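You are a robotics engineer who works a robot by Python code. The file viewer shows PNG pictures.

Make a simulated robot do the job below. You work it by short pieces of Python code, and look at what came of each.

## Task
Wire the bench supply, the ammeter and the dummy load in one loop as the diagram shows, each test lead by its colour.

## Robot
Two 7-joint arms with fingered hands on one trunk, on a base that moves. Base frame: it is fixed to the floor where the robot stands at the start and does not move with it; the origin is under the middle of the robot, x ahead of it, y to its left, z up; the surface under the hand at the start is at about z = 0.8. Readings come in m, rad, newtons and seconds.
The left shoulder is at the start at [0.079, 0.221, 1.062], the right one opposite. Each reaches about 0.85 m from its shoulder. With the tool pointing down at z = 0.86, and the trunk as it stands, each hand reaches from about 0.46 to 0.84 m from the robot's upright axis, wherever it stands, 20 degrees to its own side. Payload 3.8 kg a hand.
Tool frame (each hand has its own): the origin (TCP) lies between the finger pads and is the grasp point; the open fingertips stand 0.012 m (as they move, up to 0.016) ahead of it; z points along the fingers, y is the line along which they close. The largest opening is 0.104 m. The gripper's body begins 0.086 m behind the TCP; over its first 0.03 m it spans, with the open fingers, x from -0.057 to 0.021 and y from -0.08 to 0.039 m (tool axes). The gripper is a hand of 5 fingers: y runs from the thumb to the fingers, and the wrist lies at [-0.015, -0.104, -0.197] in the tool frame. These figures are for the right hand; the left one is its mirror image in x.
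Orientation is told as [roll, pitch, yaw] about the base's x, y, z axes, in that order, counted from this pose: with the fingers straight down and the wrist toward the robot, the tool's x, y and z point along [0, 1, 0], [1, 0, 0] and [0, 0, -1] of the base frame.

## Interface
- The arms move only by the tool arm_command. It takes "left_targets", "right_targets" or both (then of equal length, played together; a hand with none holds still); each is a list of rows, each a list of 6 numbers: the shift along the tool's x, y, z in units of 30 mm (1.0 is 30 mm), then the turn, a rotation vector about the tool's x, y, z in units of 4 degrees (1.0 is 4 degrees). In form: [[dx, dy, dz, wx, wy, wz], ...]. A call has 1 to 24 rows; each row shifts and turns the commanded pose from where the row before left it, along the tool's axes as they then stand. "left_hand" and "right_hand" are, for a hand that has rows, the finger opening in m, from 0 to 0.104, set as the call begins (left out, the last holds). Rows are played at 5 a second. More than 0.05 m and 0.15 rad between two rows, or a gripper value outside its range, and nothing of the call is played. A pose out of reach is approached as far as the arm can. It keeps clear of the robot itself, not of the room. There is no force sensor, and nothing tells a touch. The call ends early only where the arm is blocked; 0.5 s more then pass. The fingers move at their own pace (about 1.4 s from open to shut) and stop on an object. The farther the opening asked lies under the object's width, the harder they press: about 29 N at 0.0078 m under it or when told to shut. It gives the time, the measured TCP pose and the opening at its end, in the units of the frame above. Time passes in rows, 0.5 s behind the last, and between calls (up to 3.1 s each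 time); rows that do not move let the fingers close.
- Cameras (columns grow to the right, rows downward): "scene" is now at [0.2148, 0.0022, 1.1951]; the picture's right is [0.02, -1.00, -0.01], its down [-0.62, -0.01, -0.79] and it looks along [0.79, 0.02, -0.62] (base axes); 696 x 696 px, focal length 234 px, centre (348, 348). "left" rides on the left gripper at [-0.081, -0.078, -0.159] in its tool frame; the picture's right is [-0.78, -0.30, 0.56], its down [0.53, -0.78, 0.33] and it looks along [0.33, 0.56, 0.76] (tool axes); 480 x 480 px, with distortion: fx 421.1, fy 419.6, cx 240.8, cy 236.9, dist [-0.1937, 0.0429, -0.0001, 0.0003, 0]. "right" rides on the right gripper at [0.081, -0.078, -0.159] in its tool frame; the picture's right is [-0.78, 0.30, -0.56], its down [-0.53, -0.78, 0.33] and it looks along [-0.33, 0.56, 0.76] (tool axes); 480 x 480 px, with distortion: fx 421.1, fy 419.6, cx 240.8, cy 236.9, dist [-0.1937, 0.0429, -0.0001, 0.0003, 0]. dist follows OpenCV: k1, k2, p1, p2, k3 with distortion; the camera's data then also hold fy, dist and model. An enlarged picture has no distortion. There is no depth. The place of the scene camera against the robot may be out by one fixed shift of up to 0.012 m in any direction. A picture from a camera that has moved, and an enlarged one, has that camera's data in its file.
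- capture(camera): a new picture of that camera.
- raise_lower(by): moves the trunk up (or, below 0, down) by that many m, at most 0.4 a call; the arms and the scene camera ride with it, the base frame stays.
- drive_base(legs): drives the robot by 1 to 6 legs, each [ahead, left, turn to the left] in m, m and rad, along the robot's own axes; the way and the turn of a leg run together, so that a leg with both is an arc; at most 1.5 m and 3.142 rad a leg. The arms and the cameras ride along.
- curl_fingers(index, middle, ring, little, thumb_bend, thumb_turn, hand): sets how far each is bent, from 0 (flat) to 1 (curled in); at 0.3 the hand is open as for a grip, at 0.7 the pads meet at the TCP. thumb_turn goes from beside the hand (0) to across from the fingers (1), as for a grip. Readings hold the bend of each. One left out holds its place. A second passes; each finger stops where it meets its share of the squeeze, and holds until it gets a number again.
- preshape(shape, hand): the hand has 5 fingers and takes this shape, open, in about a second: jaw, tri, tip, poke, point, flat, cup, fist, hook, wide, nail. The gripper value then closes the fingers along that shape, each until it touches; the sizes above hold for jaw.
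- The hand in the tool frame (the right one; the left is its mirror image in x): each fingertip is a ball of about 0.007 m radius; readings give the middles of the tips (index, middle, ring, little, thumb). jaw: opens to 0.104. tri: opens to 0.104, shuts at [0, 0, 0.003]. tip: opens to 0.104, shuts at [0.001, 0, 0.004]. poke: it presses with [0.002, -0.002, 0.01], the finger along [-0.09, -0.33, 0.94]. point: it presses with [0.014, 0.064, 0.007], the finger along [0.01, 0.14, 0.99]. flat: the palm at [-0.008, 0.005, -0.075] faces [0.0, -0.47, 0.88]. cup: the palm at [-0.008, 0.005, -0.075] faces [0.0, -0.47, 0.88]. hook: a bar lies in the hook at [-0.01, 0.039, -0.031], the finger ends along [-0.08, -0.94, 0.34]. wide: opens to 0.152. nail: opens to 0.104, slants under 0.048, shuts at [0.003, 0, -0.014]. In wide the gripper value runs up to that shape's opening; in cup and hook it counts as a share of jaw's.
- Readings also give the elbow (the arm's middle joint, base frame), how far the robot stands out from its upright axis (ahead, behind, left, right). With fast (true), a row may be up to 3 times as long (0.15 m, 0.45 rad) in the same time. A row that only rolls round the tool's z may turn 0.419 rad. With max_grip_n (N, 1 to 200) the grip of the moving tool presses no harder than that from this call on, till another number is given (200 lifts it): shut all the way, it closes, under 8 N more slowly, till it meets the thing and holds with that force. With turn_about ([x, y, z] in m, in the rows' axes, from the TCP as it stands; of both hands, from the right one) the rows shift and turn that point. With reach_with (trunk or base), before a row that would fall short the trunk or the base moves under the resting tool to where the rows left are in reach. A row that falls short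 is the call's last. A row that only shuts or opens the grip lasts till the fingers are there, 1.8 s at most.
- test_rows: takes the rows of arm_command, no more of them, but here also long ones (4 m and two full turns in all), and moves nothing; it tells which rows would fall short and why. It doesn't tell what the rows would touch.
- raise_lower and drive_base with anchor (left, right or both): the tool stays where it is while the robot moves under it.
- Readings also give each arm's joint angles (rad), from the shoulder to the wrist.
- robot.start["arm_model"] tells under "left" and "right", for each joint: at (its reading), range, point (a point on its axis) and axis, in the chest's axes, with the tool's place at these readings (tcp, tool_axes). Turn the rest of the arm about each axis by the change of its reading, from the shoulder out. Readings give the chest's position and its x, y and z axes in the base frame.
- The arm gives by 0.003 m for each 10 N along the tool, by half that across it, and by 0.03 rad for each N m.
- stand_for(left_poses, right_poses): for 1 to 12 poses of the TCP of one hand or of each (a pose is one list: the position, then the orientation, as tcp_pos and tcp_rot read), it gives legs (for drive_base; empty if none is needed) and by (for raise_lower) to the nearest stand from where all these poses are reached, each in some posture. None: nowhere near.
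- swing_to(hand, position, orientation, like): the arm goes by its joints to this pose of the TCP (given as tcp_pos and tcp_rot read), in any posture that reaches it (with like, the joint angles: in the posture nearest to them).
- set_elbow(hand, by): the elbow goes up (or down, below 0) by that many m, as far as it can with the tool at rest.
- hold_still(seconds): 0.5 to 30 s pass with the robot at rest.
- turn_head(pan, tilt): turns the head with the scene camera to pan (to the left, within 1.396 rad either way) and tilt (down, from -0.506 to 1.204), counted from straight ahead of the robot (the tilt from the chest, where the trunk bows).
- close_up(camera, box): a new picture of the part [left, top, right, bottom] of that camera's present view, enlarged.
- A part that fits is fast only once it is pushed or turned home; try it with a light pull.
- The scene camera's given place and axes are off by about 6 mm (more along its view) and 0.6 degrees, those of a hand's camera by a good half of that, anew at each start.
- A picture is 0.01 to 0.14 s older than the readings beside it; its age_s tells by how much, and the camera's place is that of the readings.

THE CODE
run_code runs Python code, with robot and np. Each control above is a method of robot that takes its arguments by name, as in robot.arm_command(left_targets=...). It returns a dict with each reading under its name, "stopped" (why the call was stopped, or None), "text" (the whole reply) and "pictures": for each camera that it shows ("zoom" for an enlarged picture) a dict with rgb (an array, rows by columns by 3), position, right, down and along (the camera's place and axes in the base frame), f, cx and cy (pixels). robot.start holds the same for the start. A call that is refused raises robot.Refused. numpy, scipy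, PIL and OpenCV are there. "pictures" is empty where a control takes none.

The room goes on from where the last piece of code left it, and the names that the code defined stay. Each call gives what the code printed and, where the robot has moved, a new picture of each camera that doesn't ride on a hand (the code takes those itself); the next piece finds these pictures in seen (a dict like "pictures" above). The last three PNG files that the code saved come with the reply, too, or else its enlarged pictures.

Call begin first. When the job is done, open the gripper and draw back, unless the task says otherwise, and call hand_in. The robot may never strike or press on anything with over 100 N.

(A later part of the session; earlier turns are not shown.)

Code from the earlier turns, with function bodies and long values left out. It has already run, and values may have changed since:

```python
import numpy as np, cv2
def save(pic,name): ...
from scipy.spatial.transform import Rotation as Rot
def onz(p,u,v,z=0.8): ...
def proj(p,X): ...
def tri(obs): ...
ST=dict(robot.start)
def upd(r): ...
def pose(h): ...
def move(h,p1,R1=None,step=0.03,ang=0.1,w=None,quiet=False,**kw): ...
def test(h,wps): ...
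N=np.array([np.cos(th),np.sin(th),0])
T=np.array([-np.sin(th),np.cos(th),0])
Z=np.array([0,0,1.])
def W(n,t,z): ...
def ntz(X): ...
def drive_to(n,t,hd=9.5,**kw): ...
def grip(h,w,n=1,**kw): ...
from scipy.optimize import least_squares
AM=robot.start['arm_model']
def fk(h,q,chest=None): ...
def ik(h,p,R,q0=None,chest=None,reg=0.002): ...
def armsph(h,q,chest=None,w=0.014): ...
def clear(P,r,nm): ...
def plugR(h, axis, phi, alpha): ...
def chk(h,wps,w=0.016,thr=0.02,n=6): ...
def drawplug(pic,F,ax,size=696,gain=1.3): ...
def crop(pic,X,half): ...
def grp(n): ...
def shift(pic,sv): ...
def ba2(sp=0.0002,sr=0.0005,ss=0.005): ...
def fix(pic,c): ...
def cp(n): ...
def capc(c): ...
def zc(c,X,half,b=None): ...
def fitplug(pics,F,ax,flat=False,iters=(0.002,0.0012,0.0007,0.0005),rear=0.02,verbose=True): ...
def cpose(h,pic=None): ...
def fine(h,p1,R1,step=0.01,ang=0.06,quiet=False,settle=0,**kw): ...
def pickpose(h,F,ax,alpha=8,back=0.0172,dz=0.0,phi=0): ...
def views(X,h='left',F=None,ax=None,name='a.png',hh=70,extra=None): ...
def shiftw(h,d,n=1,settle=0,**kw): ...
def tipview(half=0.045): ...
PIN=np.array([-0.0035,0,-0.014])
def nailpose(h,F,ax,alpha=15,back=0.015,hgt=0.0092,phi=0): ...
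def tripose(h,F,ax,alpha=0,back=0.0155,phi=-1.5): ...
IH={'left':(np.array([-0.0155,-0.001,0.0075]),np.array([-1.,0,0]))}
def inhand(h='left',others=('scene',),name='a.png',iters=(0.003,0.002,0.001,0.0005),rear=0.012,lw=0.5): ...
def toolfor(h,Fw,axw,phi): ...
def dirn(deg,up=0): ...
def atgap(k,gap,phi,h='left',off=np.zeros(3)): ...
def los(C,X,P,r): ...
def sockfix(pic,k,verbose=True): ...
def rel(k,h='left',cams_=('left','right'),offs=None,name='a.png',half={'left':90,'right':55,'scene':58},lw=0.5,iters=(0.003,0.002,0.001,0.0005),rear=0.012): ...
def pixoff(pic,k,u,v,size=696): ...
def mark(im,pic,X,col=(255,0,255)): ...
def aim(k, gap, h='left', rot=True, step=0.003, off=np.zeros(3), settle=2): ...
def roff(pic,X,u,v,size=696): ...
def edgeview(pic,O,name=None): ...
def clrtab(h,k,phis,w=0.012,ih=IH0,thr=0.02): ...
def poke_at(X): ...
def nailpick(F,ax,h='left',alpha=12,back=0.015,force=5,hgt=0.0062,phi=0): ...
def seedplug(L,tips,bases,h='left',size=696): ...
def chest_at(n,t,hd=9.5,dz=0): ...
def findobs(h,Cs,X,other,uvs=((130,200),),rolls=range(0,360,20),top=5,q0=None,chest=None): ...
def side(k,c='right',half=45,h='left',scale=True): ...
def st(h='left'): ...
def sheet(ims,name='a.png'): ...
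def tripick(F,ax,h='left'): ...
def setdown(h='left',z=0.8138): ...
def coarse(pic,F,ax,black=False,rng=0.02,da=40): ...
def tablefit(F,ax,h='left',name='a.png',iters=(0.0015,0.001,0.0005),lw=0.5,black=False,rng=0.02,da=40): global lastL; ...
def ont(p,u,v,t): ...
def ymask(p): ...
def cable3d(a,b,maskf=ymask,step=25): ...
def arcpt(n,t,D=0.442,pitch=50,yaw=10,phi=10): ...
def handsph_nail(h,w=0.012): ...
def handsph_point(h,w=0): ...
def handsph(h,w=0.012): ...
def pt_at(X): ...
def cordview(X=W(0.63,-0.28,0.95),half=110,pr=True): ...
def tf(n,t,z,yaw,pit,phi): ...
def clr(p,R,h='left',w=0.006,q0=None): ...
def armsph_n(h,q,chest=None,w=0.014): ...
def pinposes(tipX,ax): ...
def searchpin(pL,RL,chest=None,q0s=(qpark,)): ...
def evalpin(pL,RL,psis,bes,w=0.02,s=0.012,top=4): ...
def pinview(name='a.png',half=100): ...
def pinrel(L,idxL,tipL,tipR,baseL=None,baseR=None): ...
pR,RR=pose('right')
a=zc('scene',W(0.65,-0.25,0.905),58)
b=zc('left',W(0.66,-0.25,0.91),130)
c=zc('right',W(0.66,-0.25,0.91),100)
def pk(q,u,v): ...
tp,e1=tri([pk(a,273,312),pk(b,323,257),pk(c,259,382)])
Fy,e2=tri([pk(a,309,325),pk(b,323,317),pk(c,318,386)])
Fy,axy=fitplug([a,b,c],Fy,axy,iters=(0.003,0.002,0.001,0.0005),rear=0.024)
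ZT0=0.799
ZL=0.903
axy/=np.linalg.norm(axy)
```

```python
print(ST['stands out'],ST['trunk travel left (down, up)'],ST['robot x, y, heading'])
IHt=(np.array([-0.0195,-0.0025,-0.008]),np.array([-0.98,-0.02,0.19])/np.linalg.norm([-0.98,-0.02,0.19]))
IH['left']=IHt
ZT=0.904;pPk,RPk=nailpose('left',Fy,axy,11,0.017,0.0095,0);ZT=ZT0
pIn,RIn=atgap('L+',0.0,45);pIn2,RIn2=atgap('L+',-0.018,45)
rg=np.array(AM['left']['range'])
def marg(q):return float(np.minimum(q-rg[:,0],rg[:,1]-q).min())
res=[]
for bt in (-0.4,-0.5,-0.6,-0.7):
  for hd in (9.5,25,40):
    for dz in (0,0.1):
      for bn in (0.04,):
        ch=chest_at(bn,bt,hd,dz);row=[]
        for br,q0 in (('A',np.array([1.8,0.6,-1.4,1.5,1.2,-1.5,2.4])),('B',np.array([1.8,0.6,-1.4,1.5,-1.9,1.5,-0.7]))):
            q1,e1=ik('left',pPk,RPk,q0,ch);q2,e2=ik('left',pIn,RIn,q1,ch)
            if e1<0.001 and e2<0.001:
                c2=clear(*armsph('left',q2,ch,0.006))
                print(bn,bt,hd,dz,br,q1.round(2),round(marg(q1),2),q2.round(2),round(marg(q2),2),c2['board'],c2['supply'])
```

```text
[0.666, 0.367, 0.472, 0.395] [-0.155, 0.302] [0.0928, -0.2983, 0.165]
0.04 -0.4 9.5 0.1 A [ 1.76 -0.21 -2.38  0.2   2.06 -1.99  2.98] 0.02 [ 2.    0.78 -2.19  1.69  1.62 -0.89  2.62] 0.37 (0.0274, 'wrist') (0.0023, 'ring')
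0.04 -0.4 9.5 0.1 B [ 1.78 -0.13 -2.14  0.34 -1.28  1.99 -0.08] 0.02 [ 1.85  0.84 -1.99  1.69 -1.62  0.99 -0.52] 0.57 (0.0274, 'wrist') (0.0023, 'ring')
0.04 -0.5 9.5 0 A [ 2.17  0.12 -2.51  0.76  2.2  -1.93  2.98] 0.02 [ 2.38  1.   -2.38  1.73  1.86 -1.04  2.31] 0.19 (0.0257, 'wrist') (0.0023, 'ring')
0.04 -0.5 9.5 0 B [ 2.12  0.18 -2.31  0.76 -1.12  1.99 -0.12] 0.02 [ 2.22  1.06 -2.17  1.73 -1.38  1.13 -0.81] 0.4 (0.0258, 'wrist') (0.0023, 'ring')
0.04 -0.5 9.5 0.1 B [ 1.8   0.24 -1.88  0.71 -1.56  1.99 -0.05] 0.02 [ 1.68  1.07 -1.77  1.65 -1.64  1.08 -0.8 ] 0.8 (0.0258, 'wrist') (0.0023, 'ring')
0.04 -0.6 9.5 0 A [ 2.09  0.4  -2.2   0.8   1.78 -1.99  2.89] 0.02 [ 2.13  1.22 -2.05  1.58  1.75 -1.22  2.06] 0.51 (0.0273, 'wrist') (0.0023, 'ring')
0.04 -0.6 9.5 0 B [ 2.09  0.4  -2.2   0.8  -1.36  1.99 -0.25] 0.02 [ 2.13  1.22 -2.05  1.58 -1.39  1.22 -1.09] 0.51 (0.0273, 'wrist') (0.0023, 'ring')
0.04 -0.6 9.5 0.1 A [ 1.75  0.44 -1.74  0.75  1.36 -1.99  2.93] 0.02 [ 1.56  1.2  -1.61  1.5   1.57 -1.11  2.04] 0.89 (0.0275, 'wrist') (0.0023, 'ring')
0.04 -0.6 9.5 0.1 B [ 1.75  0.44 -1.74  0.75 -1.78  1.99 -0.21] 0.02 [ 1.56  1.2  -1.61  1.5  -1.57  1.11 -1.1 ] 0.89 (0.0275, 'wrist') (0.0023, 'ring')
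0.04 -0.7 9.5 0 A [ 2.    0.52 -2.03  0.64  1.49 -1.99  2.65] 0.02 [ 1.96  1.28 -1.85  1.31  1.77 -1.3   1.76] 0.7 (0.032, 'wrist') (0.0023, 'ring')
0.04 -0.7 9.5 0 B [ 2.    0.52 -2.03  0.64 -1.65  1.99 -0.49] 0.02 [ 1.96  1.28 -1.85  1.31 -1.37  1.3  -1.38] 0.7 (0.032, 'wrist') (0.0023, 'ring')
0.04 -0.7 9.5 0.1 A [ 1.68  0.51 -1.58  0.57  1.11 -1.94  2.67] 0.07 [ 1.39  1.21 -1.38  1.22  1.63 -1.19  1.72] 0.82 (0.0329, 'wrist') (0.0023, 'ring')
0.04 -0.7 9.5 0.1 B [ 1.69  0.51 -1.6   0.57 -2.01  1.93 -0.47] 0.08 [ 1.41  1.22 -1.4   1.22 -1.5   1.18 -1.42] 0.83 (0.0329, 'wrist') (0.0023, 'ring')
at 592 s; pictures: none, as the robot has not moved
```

```python
upd(robot.turn_head(pan=-0.35,tilt=1.15))
s1=capc('scene');save(s1,'a.png')
print(s1['position'],s1['along'])
print(robot.start['stands out'])
upd(robot.turn_head(pan=0.0,tilt=0.35))
```

```text
[ 0.2435 -0.2906  1.1429] [ 0.1877 -0.114  -0.9755]
[0.638, 0.316, 0.42, 0.498]
at 595 s; pictures: scene, a.png
```

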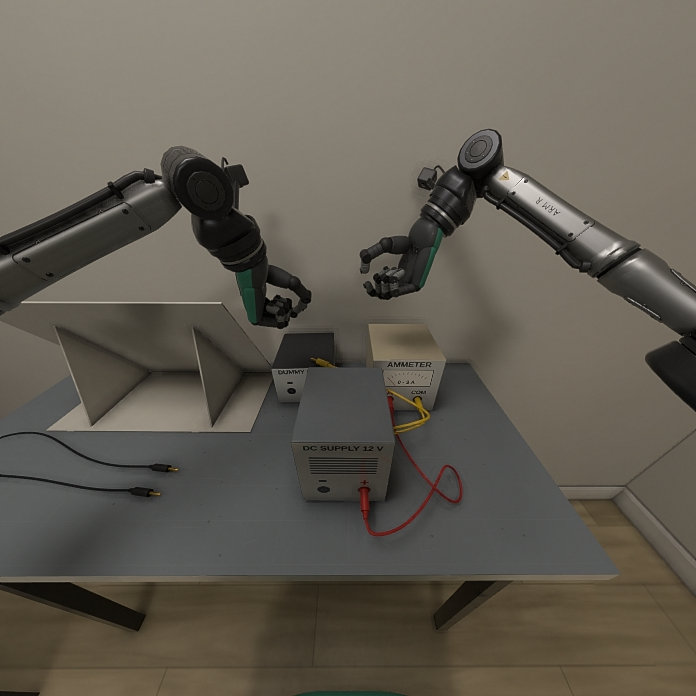

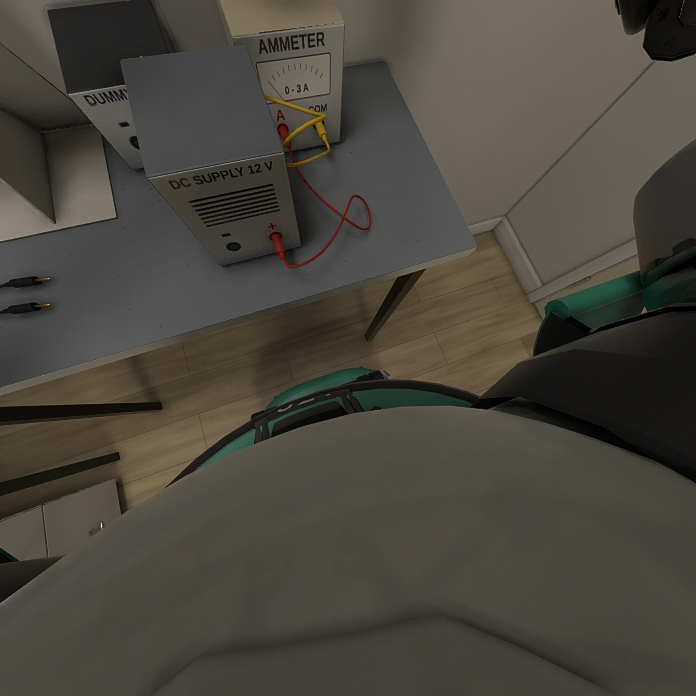

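```python
for uv in [(370,340),(330,366),(300,380),(395,378),(450,388),(161,407)]:print(uv,ntz(onz(s1,*uv,0.0)))
out=[]
rawF=Fy.copy()
for bn,bt,hd,dz in [(0.042,-0.309,9.5,0),(0.042,-0.309,9.5,0.08),(0.042,-0.45,9.5,0.08),(0.042,-0.55,9.5,0.08),(0.042,-0.55,9.5,0.16),(0.042,-0.5,0,0.1),(0.042,-0.55,-5,0.1),(0.042,-0.62,-5,0.12),(0.07,-0.55,0,0.12)]:
    ch=chest_at(bn,bt,hd,dz);s=''
    for yaw,phi,al in [(59,0,11),(52,4,11),(45,4,11),(45,8,15)]:
        ZT=0.904;R=plugR('left',dirn(yaw),phi,al);C=Fy-axy*0.017;C[2]=ZT+0.0095;p=C-R@PIN;ZT=ZT0
        q1,e1=ik('left',p,R,np.array([1.75,0.44,-1.74,0.75,1.36,-1.9,2.7]),ch)
        s+=' | %s e%.3f m%.2f q4 %.2f'%((yaw,phi,al),e1,marg(q1),q1[3])
    print((bn,bt,hd,dz),s)
for yaw,phi,al in [(59,0,11),(52,4,11),(45,4,11),(45,8,15)]:
    R=plugR('left',dirn(yaw),phi,al);C=Fy-axy*0.017;C[2]=0.904+0.0095;p=C-R@PIN;P_,r_,nm=handsph('left',0.02);print(yaw,phi,al,clear(P_@R.T+p,r_,nm))
```

```text
(370, 340) [ 0.3905 -0.6153  0.    ]
(330, 366) [ 0.3302 -0.3806  0.    ]
(300, 380) [ 0.3127 -0.2233  0.    ]
(395, 378) [ 0.169 -0.666  0.   ]
(450, 388) [ 0.0302 -0.9134  0.    ]
(161, 407) [0.3999 0.3927 0.    ]
(0.042, -0.309, 9.5, 0)  | (59, 0, 11) e0.034 m0.02 q4 0.38 | (52, 4, 11) e0.009 m0.02 q4 0.37 | (45, 4, 11) e0.000 m0.02 q4 0.48 | (45, 8, 15) e0.010 m0.02 q4 0.52
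(0.042, -0.309, 9.5, 0.08)  | (59, 0, 11) e0.024 m0.02 q4 0.10 | (52, 4, 11) e0.004 m0.02 q4 0.13 | (45, 4, 11) e0.002 m0.02 q4 0.34 | (45, 8, 15) e0.014 m0.02 q4 0.24
(0.042, -0.45, 9.5, 0.08)  | (59, 0, 11) e0.007 m0.02 q4 0.50 | (52, 4, 11) e0.010 m0.02 q4 0.81 | (45, 4, 11) e0.013 m0.02 q4 0.88 | (45, 8, 15) e0.026 m0.02 q4 0.92
(0.042, -0.55, 9.5, 0.08)  | (59, 0, 11) e0.000 m0.02 q4 0.80 | (52, 4, 11) e0.005 m0.02 q4 0.97 | (45, 4, 11) e0.000 m0.05 q4 1.11 | (45, 8, 15) e0.006 m0.02 q4 1.20
(0.042, -0.55, 9.5, 0.16)  | (59, 0, 11) e0.000 m0.02 q4 0.64 | (52, 4, 11) e0.000 m0.02 q4 0.91 | (45, 4, 11) e0.000 m0.04 q4 1.01 | (45, 8, 15) e0.000 m0.02 q4 1.14
(0.042, -0.5, 0, 0.1)  | (59, 0, 11) e0.024 m0.02 q4 0.85 | (52, 4, 11) e0.022 m0.02 q4 1.08 | (45, 4, 11) e0.021 m0.02 q4 1.20 | (45, 8, 15) e0.031 m0.02 q4 1.30
(0.042, -0.55, -5, 0.1)  | (59, 0, 11) e0.024 m0.02 q4 1.04 | (52, 4, 11) e0.025 m0.02 q4 1.24 | (45, 4, 11) e0.012 m0.02 q4 1.39 | (45, 8, 15) e0.020 m0.02 q4 1.48
(0.042, -0.62, -5, 0.12)  | (59, 0, 11) e0.009 m0.02 q4 1.10 | (52, 4, 11) e0.000 m0.02 q4 1.30 | (45, 4, 11) e0.000 m0.07 q4 1.38 | (45, 8, 15) e0.000 m0.02 q4 1.47
(0.07, -0.55, 0, 0.12)  | (59, 0, 11) e0.030 m0.02 q4 1.05 | (52, 4, 11) e0.032 m0.02 q4 1.27 | (45, 4, 11) e0.018 m0.02 q4 1.41 | (45, 8, 15) e0.026 m0.02 q4 1.51
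59 0 11 {'table': (0.1045, 'index'), 'supply': (0.0078, 'little'), 'load': (0.0024, 'thumb'), 'amm': (0.0457, 'palm'), 'wall': (0.0258, 'cam'), 'board': (0.1205, 'index')}
52 4 11 {'table': (0.1033, 'index'), 'supply': (0.0021, 'little'), 'load': (0.003, 'index'), 'amm': (0.05, 'palm'), 'wall': (0.0358, 'cam'), 'board': (0.1152, 'index')}
45 4 11 {'table': (0.1033, 'index'), 'supply': (-0.0008, 'little'), 'load': (0.0022, 'index'), 'amm': (0.0515, 'palm'), 'wall': (0.037, 'cam'), 'board': (0.1112, 'index')}
45 8 15 {'table': (0.1022, 'index'), 'supply': (-0.0047, 'little'), 'load': (0.0011, 'index'), 'amm': (0.0493, 'palm'), 'wall': (0.0541, 'cam'), 'board': (0.1128, 'index')}
at 595 s; pictures: none, as the robot has not moved
```

```python
def ikm(h,p,R,q0,ch,mg=0.25):
    rg=np.array(AM[h]['range']);q0=np.clip(q0,rg[:,0]+0.021,rg[:,1]-0.021)
    def f(q):
        a,B,_=fk(h,q,ch);m=np.minimum(q-rg[:,0],rg[:,1]-q)
        return np.r_[a-p,0.2*Rot.from_matrix(B@R.T).as_rotvec(),0.01*np.maximum(0,mg-m),0.0003*(q-q0)]
    s=least_squares(f,q0,bounds=(rg[:,0]+0.02,rg[:,1]-0.02),max_nfev=100)
    return s.x,np.linalg.norm(s.fun[:6])
def pkpose(yaw,phi,al,hgt=0.0095,back=0.017):
    R=plugR('left',dirn(yaw),phi,al);C=Fy-axy*back;C[2]=0.904+hgt;return C-R@PIN,R
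qA=np.array([1.75,0.44,-1.74,0.75,1.36,-1.9,2.7]);qB=np.array([1.75,0.44,-1.74,0.75,-1.78,1.9,-0.3])
for stand in [(0.042,-0.309,9.5,0.1),(0.06,-0.5,9.5,0.1),(0.06,-0.5,9.5,0.2),(0.06,-0.62,9.5,0.1),(0.06,-0.62,9.5,0.2),(0.07,-0.72,9.5,0.12),(0.06,-0.62,-5,0.2),(0.07,-0.72,0,0.2)]:
    ch=chest_at(*stand)
    for yaw,phi,al in [(57,0,11)]:
        p,R=pkpose(yaw,phi,al)
        for q0 in (qA,qB):
            q1,e1=ikm('left',p,R,q0,ch);print(stand,round(e1,4),round(marg(q1),2),q1.round(2),ntz(fk('left',q1,ch)[2][3]).round(2))
```

```text
(0.042, -0.309, 9.5, 0.1) 0.0206 0.02 [ 1.72 -0.38 -2.32  0.08  2.02 -1.99  2.98] [ 0.38 -0.22  1.12]
(0.042, -0.309, 9.5, 0.1) 0.0177 0.04 [ 1.77 -0.35 -2.32  0.2  -1.09  1.96 -0.05] [ 0.39 -0.21  1.13]
(0.06, -0.5, 9.5, 0.1) 0.0138 0.02 [ 2.03  0.12 -2.55  0.8   2.19 -1.78  2.98] [ 0.43 -0.26  1.21]
(0.06, -0.5, 9.5, 0.1) 0.0 0.21 [ 2.02  0.24 -2.33  0.95 -1.16  1.79 -0.  ] [ 0.42 -0.23  1.21]
(0.06, -0.5, 9.5, 0.2) 0.0079 0.02 [ 1.43  0.18 -1.32  0.58  0.93 -1.99  2.98] [ 0.41 -0.26  1.17]
(0.06, -0.5, 9.5, 0.2) 0.0 0.25 [ 1.71  0.21 -2.11  0.73 -1.42  1.76 -0.02] [ 0.43 -0.24  1.22]
(0.06, -0.62, 9.5, 0.1) 0.0002 0.04 [ 2.03  0.47 -2.34  0.97  1.83 -1.76  2.97] [ 0.41 -0.29  1.2 ]
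(0.06, -0.62, 9.5, 0.1) 0.0 0.24 [ 2.02  0.48 -2.32  0.97 -1.33  1.77 -0.17] [ 0.4  -0.28  1.2 ]
(0.06, -0.62, 9.5, 0.2) 0.0002 0.06 [ 1.59  0.47 -1.77  0.76  1.32 -1.81  2.94] [ 0.4  -0.29  1.2 ]
(0.06, -0.62, 9.5, 0.2) 0.0 0.25 [ 1.65  0.46 -1.92  0.76 -1.69  1.76 -0.19] [ 0.41 -0.3   1.21]
(0.07, -0.72, 9.5, 0.12) 0.0 0.21 [ 1.88  0.66 -2.12  0.88  1.54 -1.76  2.79] [ 0.39 -0.34  1.19]
(0.07, -0.72, 9.5, 0.12) 0.0 0.25 [ 1.89  0.66 -2.12  0.88 -1.6   1.76 -0.35] [ 0.39 -0.34  1.19]
(0.06, -0.62, -5, 0.2) 0.0033 0.02 [ 1.16  0.94 -1.07  1.15  0.97 -1.99  2.98] [ 0.4  -0.25  1.16]
(0.06, -0.62, -5, 0.2) 0.0 0.25 [ 1.65  0.97 -1.88  1.16 -1.72  1.76 -0.04] [ 0.42 -0.25  1.23]
(0.07, -0.72, 0, 0.2) 0.0001 0.17 [ 1.42  0.95 -1.49  0.97  1.13 -1.79  2.83] [ 0.4  -0.33  1.2 ]
(0.07, -0.72, 0, 0.2) 0.0 0.3 [ 1.6   0.94 -1.82  0.97 -1.82  1.71 -0.28] [ 0.4  -0.33  1.22]
at 595 s; pictures: none, as the robot has not moved
```

```python
pR,RR=pose('right');pL,RL=pose('left')
t1=pR-N*0.08-T*0.12+Z*0.02
chk('right',[(t1,RR)])
move('right',t1,RR,step=0.04)
move('left',pL+Z*0.03-N*0.02,RL,step=0.03)
upd(robot.raise_lower(by=0.12));print(ST['stopped'],ST['chest position'],ST['stands out'])
drive_to(0.042,-0.715,9.5);print(ST['stopped'])
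print(ntz(pose('left')[0]),ntz(pose('right')[0]))
for st_ in [(0.042,-0.715,9.5,0),(0.055,-0.715,9.5,0),(0.07,-0.715,9.5,0)]:
    q1,e1=ikm('left',*pkpose(57,0,11),qA,chest_at(*st_));print(st_,round(e1,4),round(marg(q1),2),q1.round(2))
```

```text
chk {} q [ 1.78  0.84 -0.95  1.47 -1.13  1.76 -1.08]
right at [ 0.6396 -0.3422  1.1028] err [-0.0012 -0.0008  0.0003] rot err deg [ 0.03 -0.09 -0.21] w 0.0168
left at [ 0.6517 -0.1252  1.0633] err [-0.0001  0.      0.0004] rot err deg [0. 0. 0.] w 0.0
None [0.0881, -0.3002, 1.2032] [0.593, 0.367, 0.423, 0.468]
base n,t,hd [ 0.0431 -0.7163] 9.568395178684748
None
[ 0.6226 -0.6332  1.1825] [ 0.5743 -0.8448  1.2217]
(0.042, -0.715, 9.5, 0) 0.0209 0.16 [ 1.5   0.32 -1.69  0.2   1.16 -1.71  2.5 ]
(0.055, -0.715, 9.5, 0) 0.0126 0.16 [ 1.5   0.32 -1.74  0.2   1.21 -1.73  2.5 ]
(0.07, -0.715, 9.5, 0) 0.003 0.18 [ 1.51  0.33 -1.87  0.21  1.33 -1.75  2.51]
at 602 s; pictures: scene
```

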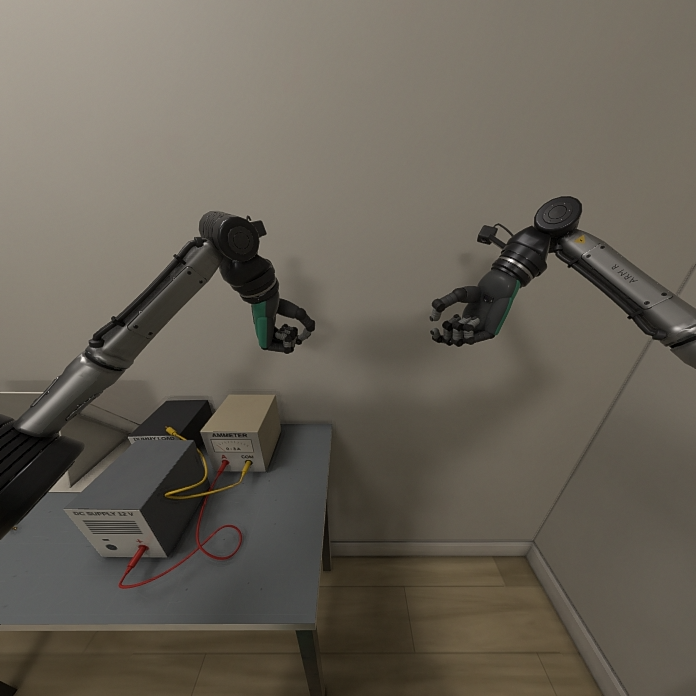

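```python
print(ntz(fk('left',np.zeros(7))[2][1]),ST['chest axes'])
upd(robot.turn_head(pan=0.0,tilt=1.15))
s1=capc('scene');save(s1,'a.png')
print(ntz(s1['position']),ntz(s1['along']))
upd(robot.turn_head(pan=0.6,tilt=0.5))
```

```text
[ 0.0774 -0.4925  1.1992] [[0.9822, 0.1657, -0.0887], [-0.1665, 0.986, -0.0015], [0.0872, 0.0163, 0.9961]]
[ 0.1409 -0.7081  1.2859] [ 0.3345  0.001  -0.9424]
at 605 s; pictures: scene, a.png
```

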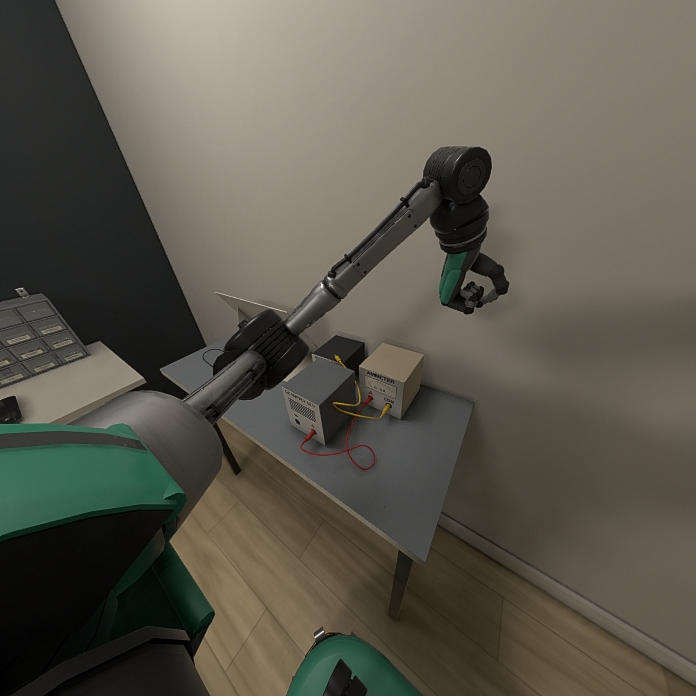

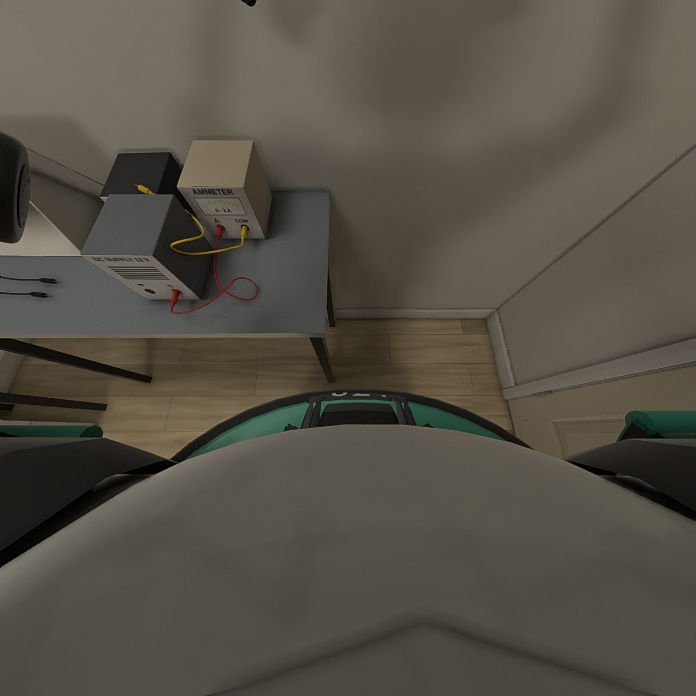

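```python
s2=capc('scene')
for uv in [(395,619),(320,628),(352,636),(385,658),(420,693)]:
    print(uv,[ntz(onz(s2,*uv,z)).round(3)[:2].tolist() for z in (0,0.1,0.3,0.6)])
z=robot.close_up(camera='scene',box=[250,500,446,696]);save(z['pictures']['zoom'],'a.png')
for st_ in [(0.08,-0.715,9.5,0),(0.095,-0.715,9.5,0),(0.11,-0.715,9.5,0),(0.08,-0.68,9.5,0),(0.08,-0.715,20,0),(0.08,-0.75,25,0)]:
    q1,e1=ikm('left',*pkpose(57,0,11),qA,chest_at(*st_));print(st_,round(e1,4),round(marg(q1),2),q1.round(2))
```

```text
(395, 619) [[0.394, -0.624], [0.377, -0.626], [0.343, -0.629], [0.292, -0.634]]
(320, 628) [[0.217, -0.402], [0.214, -0.42], [0.206, -0.457], [0.195, -0.511]]
(352, 636) [[0.269, -0.512], [0.261, -0.522], [0.246, -0.542], [0.223, -0.572]]
(385, 658) [[0.292, -0.633], [0.283, -0.634], [0.264, -0.636], [0.236, -0.639]]
(420, 693) [[0.294, -0.756], [0.285, -0.748], [0.266, -0.732], [0.237, -0.707]]
(0.08, -0.715, 9.5, 0) 0.0 0.25 [ 1.57  0.44 -1.98  0.42  1.45 -1.76  2.6 ]
(0.095, -0.715, 9.5, 0) 0.0 0.25 [ 1.63  0.56 -2.04  0.68  1.49 -1.76  2.72]
(0.11, -0.715, 9.5, 0) 0.0 0.2 [ 1.67  0.65 -2.05  0.84  1.49 -1.76  2.8 ]
(0.08, -0.68, 9.5, 0) 0.0 0.25 [ 1.63  0.43 -2.12  0.57  1.6  -1.76  2.73]
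(0.08, -0.715, 20, 0) 0.023 0.16 [ 1.51  0.13 -1.81  0.19  1.25 -1.69  2.51]
(0.08, -0.75, 25, 0) 0.0412 0.16 [ 1.52  0.09 -1.88  0.19  1.29 -1.6   2.47]
at 605 s; pictures: a.png
```

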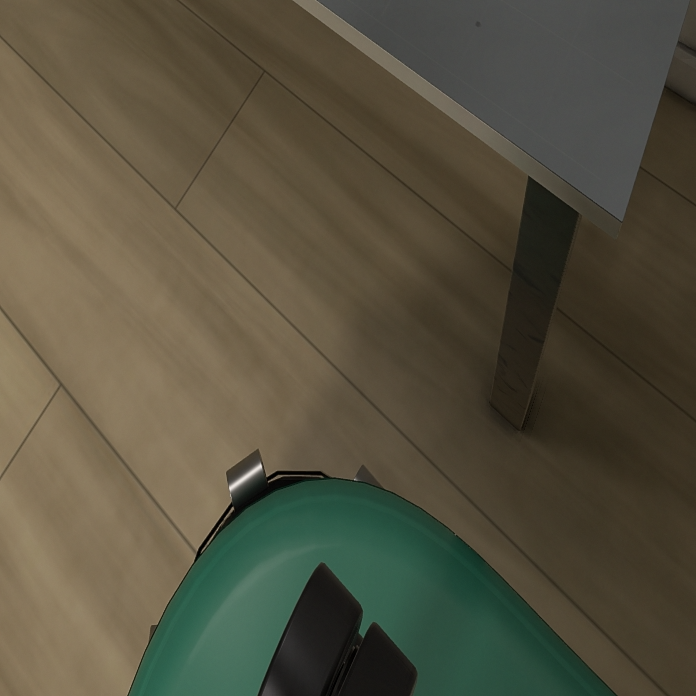

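```python
for h in('left','right'):print(h,clear(*armsph(h,np.array(ST[h+'_joint angles'])))['wall'])
drive_to(0.093,-0.715,9.5);print(ST['stopped'])
grip('left',0.02,1)
pPk,RPk=pkpose(58,0,11)
wp=[(W(0.62,-0.45,1.16),plugR('left',dirn(40,0),20,11)),(pPk+Z*0.13-N*0.01,RPk),(pPk+Z*0.05,RPk)]
for i in range(3):chk('left',wp[:i+1],w=0.02)
```

```text
left (0.1475, 'cam')
right (0.103, 'cam')
base n,t,hd [ 0.091  -0.7165] 9.682986737710912
None
chk {} q [ 2.28  0.7  -1.96  1.44  1.8  -1.93  2.98]
chk {} q [ 1.96  0.62 -2.2   0.85  1.62 -1.92  2.71]
chk {} q [ 1.78  0.55 -2.2   0.71  1.63 -1.8   2.71]
at 608 s; pictures: scene
```

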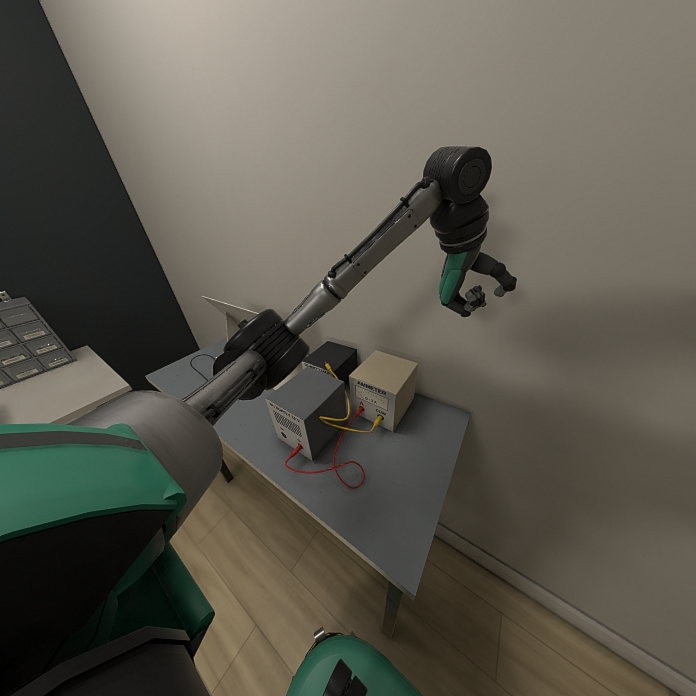

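```python
wp=[(W(0.64,-0.33,1.12),plugR('left',dirn(15,0),25,11)),(pPk+Z*0.12,plugR('left',dirn(40,0),8,11)),(pPk+Z*0.08,RPk)]
for i in range(3):chk('left',wp[:i+1],w=0.02)
print(test('left',wp)[:300])
for w_ in wp:
    move('left',*w_,step=0.035,ang=0.1);print(ST['stopped'],ST['left_joint angles'])
a=zc('left',Fy,130);b=zc('scene',Fy,58)
sheet([drawplug(a,Fy,axy),drawplug(b,Fy,axy)])
```

```text
chk {} q [ 1.63  1.   -1.12  1.44  1.2  -1.99  2.23]
chk {} q [ 1.59  0.88 -1.38  1.16  1.02 -1.99  2.49]
chk {} q [ 1.66  0.63 -1.7   0.74  1.22 -1.99  2.68]
every row is in reach
left fingertips at the last pose, as now bent (base frame): [[0.664, -0.134, 0.993], [0.677, -0.159, 1.023], [0.674, -0.177, 1.029], [0.67, -0.189, 1.032], [0.697, -0.148, 0.994]]
left at [ 0.6864 -0.2192  1.1206] err [0.0007 0.0006 0.0006] rot err deg [-0.09 -0.04 -0.19] w 0.0203
None [1.658, 1.016, -1.164, 1.449, 1.23, -1.97, 2.239]
left at [ 0.6795 -0.1407  1.0178] err [-0.0009  0.0012 -0.0013] rot err deg [ 0.08 -0.17  0.33] w 0.0203
None [1.539, 0.885, -1.306, 1.175, 0.974, -2.007, 2.491]
left at [ 0.6802 -0.1435  0.9793] err [-0.0002 -0.0016  0.0002] rot err deg [0.07 0.47 0.12] w 0.0203
None [1.648, 0.635, -1.648, 0.756, 1.171, -2.018, 2.677]
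at 613 s; pictures: scene, a.png
```

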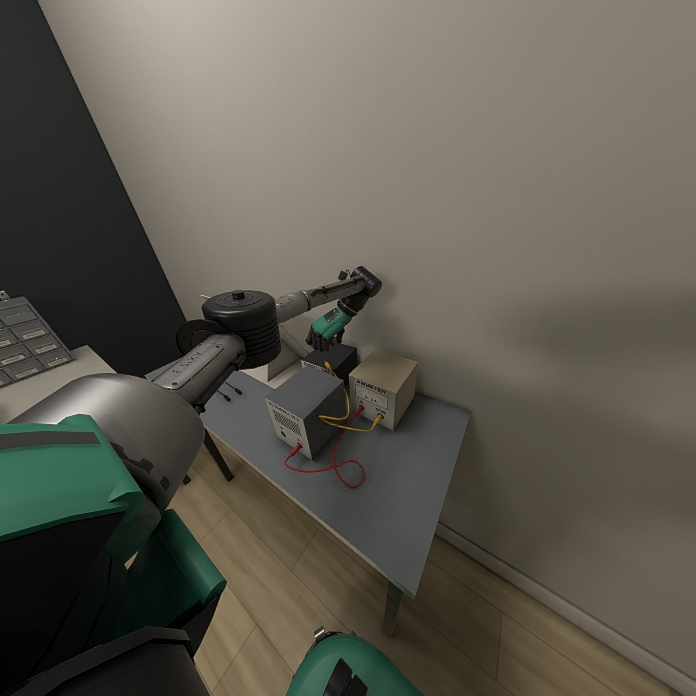

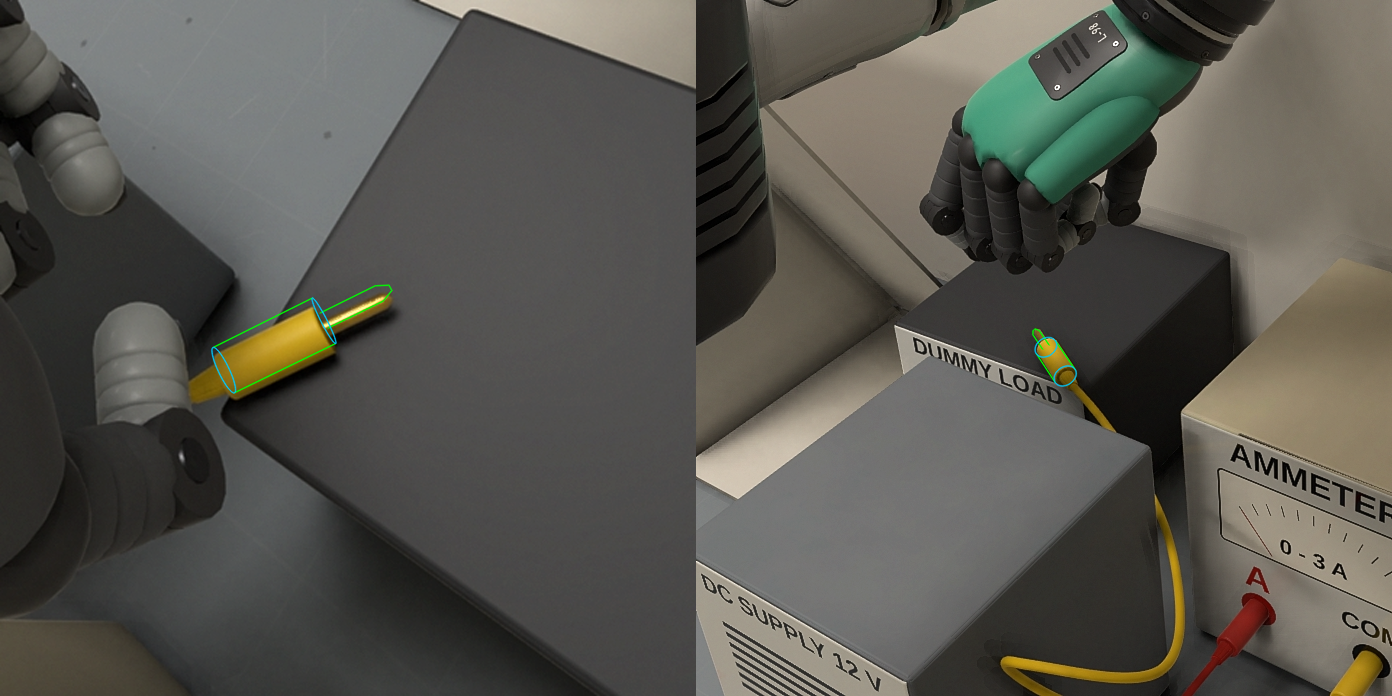

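```python
upd(robot.set_elbow(hand='left',by=0.035));print(ST['left_joint angles'],ST['stopped'])
qk,_=ik('left',pPk,RPk);oth=armsph('left',qk,w=0.02)
X=Fy-axy*0.017
Cs=[W(n,t,z) for n,t,z in [(0.55,-0.62,0.97),(0.56,-0.58,1.0),(0.60,-0.60,1.03),(0.53,-0.68,0.96),(0.66,-0.62,1.06)]]
oo=findobs('right',Cs,X,oth,uvs=((130,200),(100,100),(240,100)),top=10)
```

```text
[1.826, 0.593, -2.108, 0.761, 1.548, -1.887, 2.709] None
    2.52 cam [ 0.66 -0.62  1.06] tcp [ 0.5501 -0.4646  1.0158] [ 0.97  0.08 -1.02  1.3  -1.41  0.92 -1.24] (0.0346, 'index') other 0.127 los 0.0053
    2.84 cam [ 0.66 -0.62  1.06] tcp [ 0.5624 -0.4511  1.0479] [ 1.02  0.07 -1.03  1.32 -1.41  0.88 -0.82] (0.0564, 'index') other 0.097 los 0.0053
    3.05 cam [ 0.66 -0.62  1.06] tcp [ 0.5965 -0.4352  1.064 ] [ 0.92 -0.   -0.98  1.29 -1.48  0.61 -1.03] (0.0496, 'index') other 0.073 los 0.0053
    3.15 cam [ 0.66 -0.62  1.06] tcp [ 0.575  -0.445   1.0417] [ 0.85 -0.03 -0.9   1.21 -1.35  0.75 -1.6 ] (0.0321, 'middle') other 0.094 los 0.0053
    3.16 cam [ 0.66 -0.62  1.06] tcp [ 0.5859 -0.4397  1.0741] [ 1.09  0.03 -1.03  1.28 -1.39  0.85 -0.43] (0.079, 'index') other 0.073 los 0.0053
    3.4 cam [ 0.6  -0.6   1.03] tcp [ 0.5165 -0.4289  0.9859] [ 0.83  0.07 -1.11  1.43 -1.66  0.64 -1.12] (0.0563, 'index') other 0.13 los 0.0059
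    3.54 cam [ 0.66 -0.62  1.06] tcp [ 0.6177 -0.4318  1.0912] [ 1.18 -0.03 -1.03  1.17 -1.34  0.84 -0.09] (0.0994, 'index') other 0.055 los 0.0053
    3.55 cam [ 0.66 -0.62  1.06] tcp [ 0.5955 -0.4385  1.0271] [ 1.1   0.01 -1.08  1.28 -1.67  0.87 -0.36] (0.0379, 'index') other 0.083 los 0.0053
    3.59 cam [ 0.6  -0.6   1.03] tcp [ 0.5182 -0.4411  0.951 ] [ 0.82  0.08 -1.1   1.34 -1.59  0.67 -1.59] (0.0354, 'index') other 0.147 los 0.0059
    3.78 cam [ 0.66 -0.62  1.06] tcp [ 0.612  -0.4313  1.0435] [ 1.19 -0.05 -1.08  1.17 -1.57  0.92 -0.05] (0.0585, 'index') other 0.061 los 0.0053
at 614 s; pictures: scene
```

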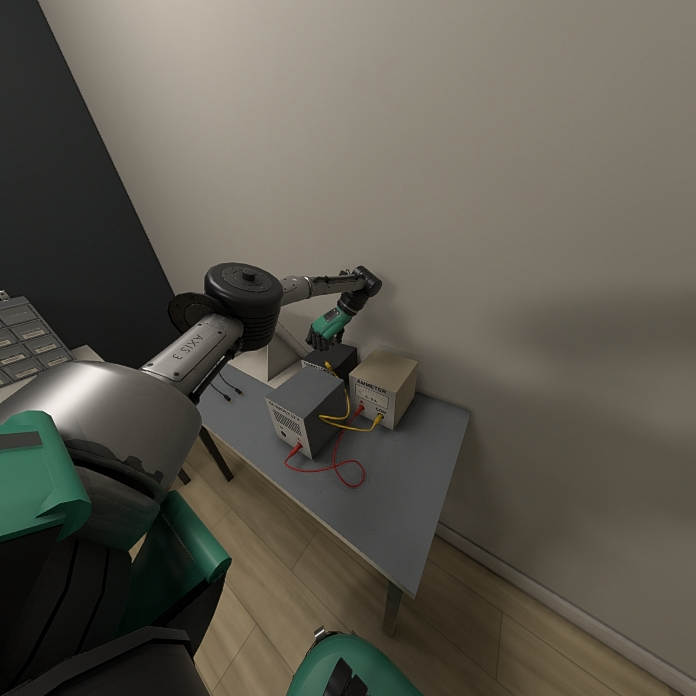

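```python
Cs=[W(n,t,z) for n,t,z in [(0.52,-0.72,0.99),(0.55,-0.72,1.02),(0.50,-0.74,0.97)]]
oo=findobs('right',Cs,X,oth,uvs=((130,200),(100,100)),top=6)
o=[x for x in oo if ntz(x[1])[2]>0.96][0]
w_=[(o[1]-T*0.12+Z*0.1,o[2]),(o[1],o[2])]
if not chk('right',w_):
    for x in w_:move('right',*x,step=0.045,ang=0.14)
    print(ST['right_joint angles'])
c=zc('right',X,60);a=zc('left',Fy,90);b=zc('scene',Fy,58)
sheet([drawplug(q,Fy,axy) for q in(a,c)])
```

```text
3.74 cam [ 0.55 -0.72  1.02] tcp [ 0.4786 -0.5443  0.9728] [ 0.59  0.44 -1.01  1.82 -1.58  0.57 -1.42] (0.0917, 'little') other 0.218 los 0.0063
    3.91 cam [ 0.55 -0.72  1.02] tcp [ 0.4829 -0.5368  1.0087] [ 0.59  0.42 -0.98  1.9  -1.69  0.57 -0.93] (0.1225, 'index') other 0.195 los 0.0063
    3.99 cam [ 0.55 -0.72  1.02] tcp [ 0.4869 -0.5542  0.9381] [ 0.58  0.42 -0.98  1.71 -1.51  0.62 -1.89] (0.0614, 'little') other 0.249 los 0.0063
    4.03 cam [ 0.52 -0.72  0.99] tcp [ 0.46   -0.5357  0.9651] [ 0.48  0.43 -1.03  1.86 -1.63  0.44 -1.34] (0.0809, 'little') other 0.215 los 0.0064
    4.16 cam [ 0.5  -0.74  0.97] tcp [ 0.4459 -0.5525  0.959 ] [ 0.38  0.47 -0.99  1.91 -1.53  0.39 -1.44] (0.073, 'little') other 0.23 los 0.0071
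    4.19 cam [ 0.55 -0.72  1.02] tcp [ 0.5067 -0.5652  0.9089] [ 0.59  0.37 -0.93  1.58 -1.48  0.68 -2.32] (0.0458, 'little') other 0.252 los 0.0063
chk {} q [ 0.62  0.46 -1.05  1.82 -1.55  0.54 -1.42]
right at [ 0.5831 -0.5761  1.0734] err [0.0014 0.0001 0.0006] rot err deg [ 0.34 -0.02  0.15] w 0.0168
right at [ 0.5601 -0.4574  0.9731] err [-0.0018  0.0005  0.0003] rot err deg [-0.25  0.14 -0.21] w 0.0168
[0.623, 0.456, -1.051, 1.812, -1.557, 0.538, -1.414]
at 618 s; pictures: scene, a.png
```

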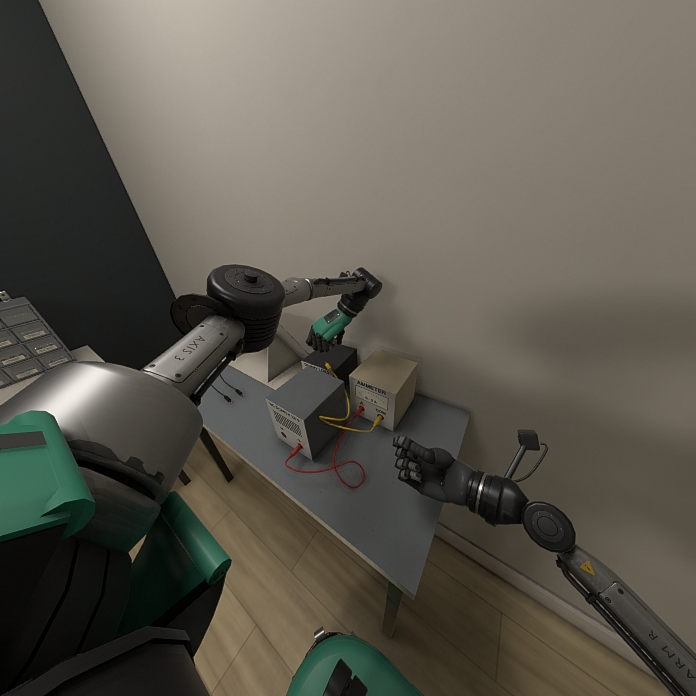

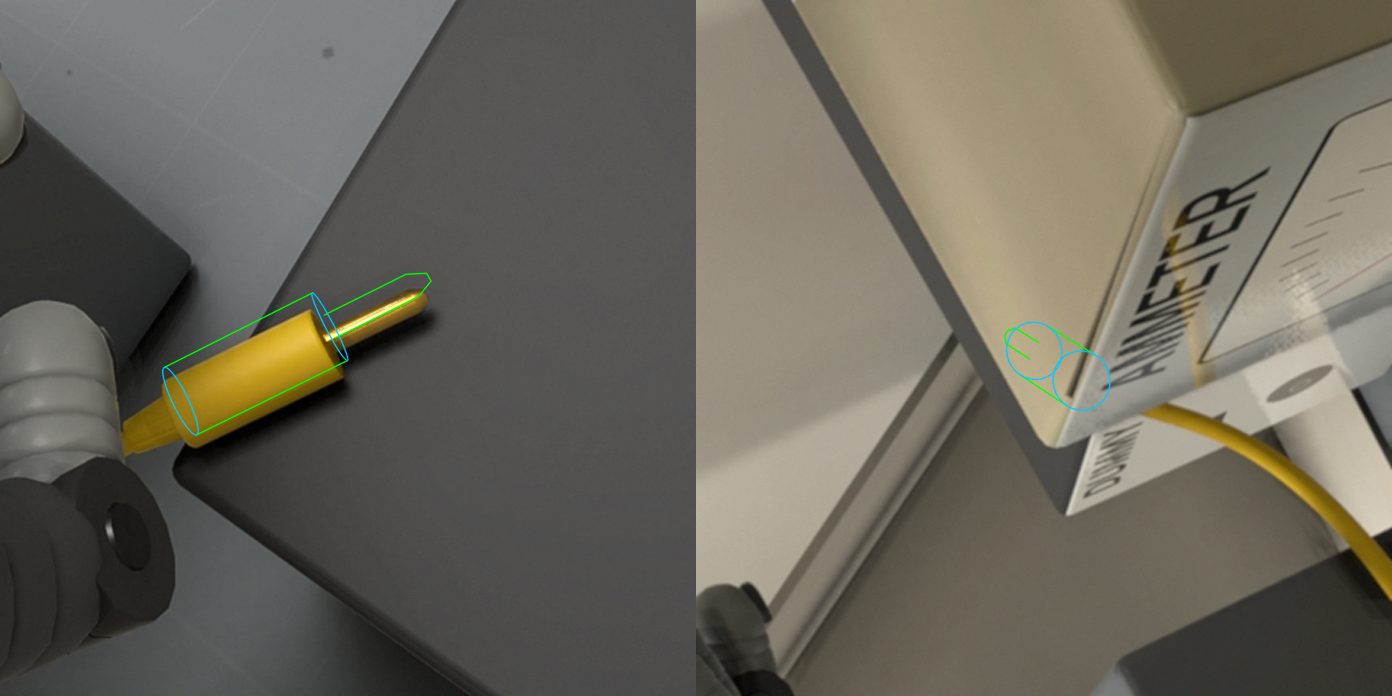

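```python
pR,RR=pose('right');Cc=capc('right')['position'];Cn=W(0.44,-0.72,1.04)
d0=X-Cc;d1=X-Cn;v=np.cross(d0/np.linalg.norm(d0),d1/np.linalg.norm(d1));dR=Rot.from_rotvec(v).as_matrix()
p1=Cn+dR@(pR-Cc);R1=dR@RR
if not chk('right',[(p1,R1)]):move('right',p1,R1,step=0.04)
ZT=0.904
Fl,axl=tablefit(Fy.copy(),axy,name='b.png',rng=0.008,da=10)
ZT=ZT0
Fy0=Fy.copy();Fy,axy=Fl,axl
yw=np.degrees(np.arctan2(axy@T,axy@N));print(yw)
pPk,RPk=pkpose(yw-1,0,11)
chk('left',[(pPk+Z*0.025,RPk),(pPk,RPk)],w=0.02)
fine('left',pPk+Z*0.025,RPk,step=0.015,settle=1);print(ST['left_joint angles'])
def pickview(name='a.png'):
    p,R=cpose('left');ims=[];L=[]
    for c,hf in(('left',90),('right',45),('scene',58)):
        q=zc(c,Fy-axy*0.015+Z*0.005,hf)
        if c=='scene':q=crop(q,Fy-axy*0.015,150)
        L.append(q);im=drawplug(q,Fy,axy);k=696/q['rgb'].shape[0]
        for i in(0,4):
            Pp=p+R@np.array(ST['left_fingertips'][i]);u=proj(q,Pp)*k;rr=q['f']*k*0.007/np.linalg.norm(Pp-q['position'])
            cv2.circle(im,(int(u[0]),int(u[1])),int(rr),(255,0,255),1,cv2.LINE_AA)
        ims.append(im)
    sheet(ims,name);return L
L=pickview()
```

```text
chk {} q [ 0.25  0.4  -0.96  2.14 -2.45  0.58 -0.84]
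right at [ 0.4903 -0.4595  0.9817] err [ 0.0003 -0.0005 -0.0006] rot err deg [-0.1  -0.31 -0.09] w 0.0168
fit F [ 0.6571 -0.2384  0.91  ] tip [ 0.6664 -0.2229  0.91  ] ax [0.5161 0.8565 0.    ] n 44 med res mm 0.011713864927258026 dr [ 0.     -0.0001]
58.92572997050036
chk {'supply': (0.0074, 'little'), 'load': (0.0024, 'thumb')} q [ 1.63  0.51 -2.1   0.6   1.56 -1.75  2.7 ]
left ntz [ 0.6505 -0.2547  0.9249] err mm [ 2.57 -1.13  0.86] rot [-0.05 -0.25  0.2 ] w 0.0203
[1.689, 0.548, -2.077, 0.667, 1.536, -1.794, 2.717]
at 620 s; pictures: scene, b.png, a.png
```

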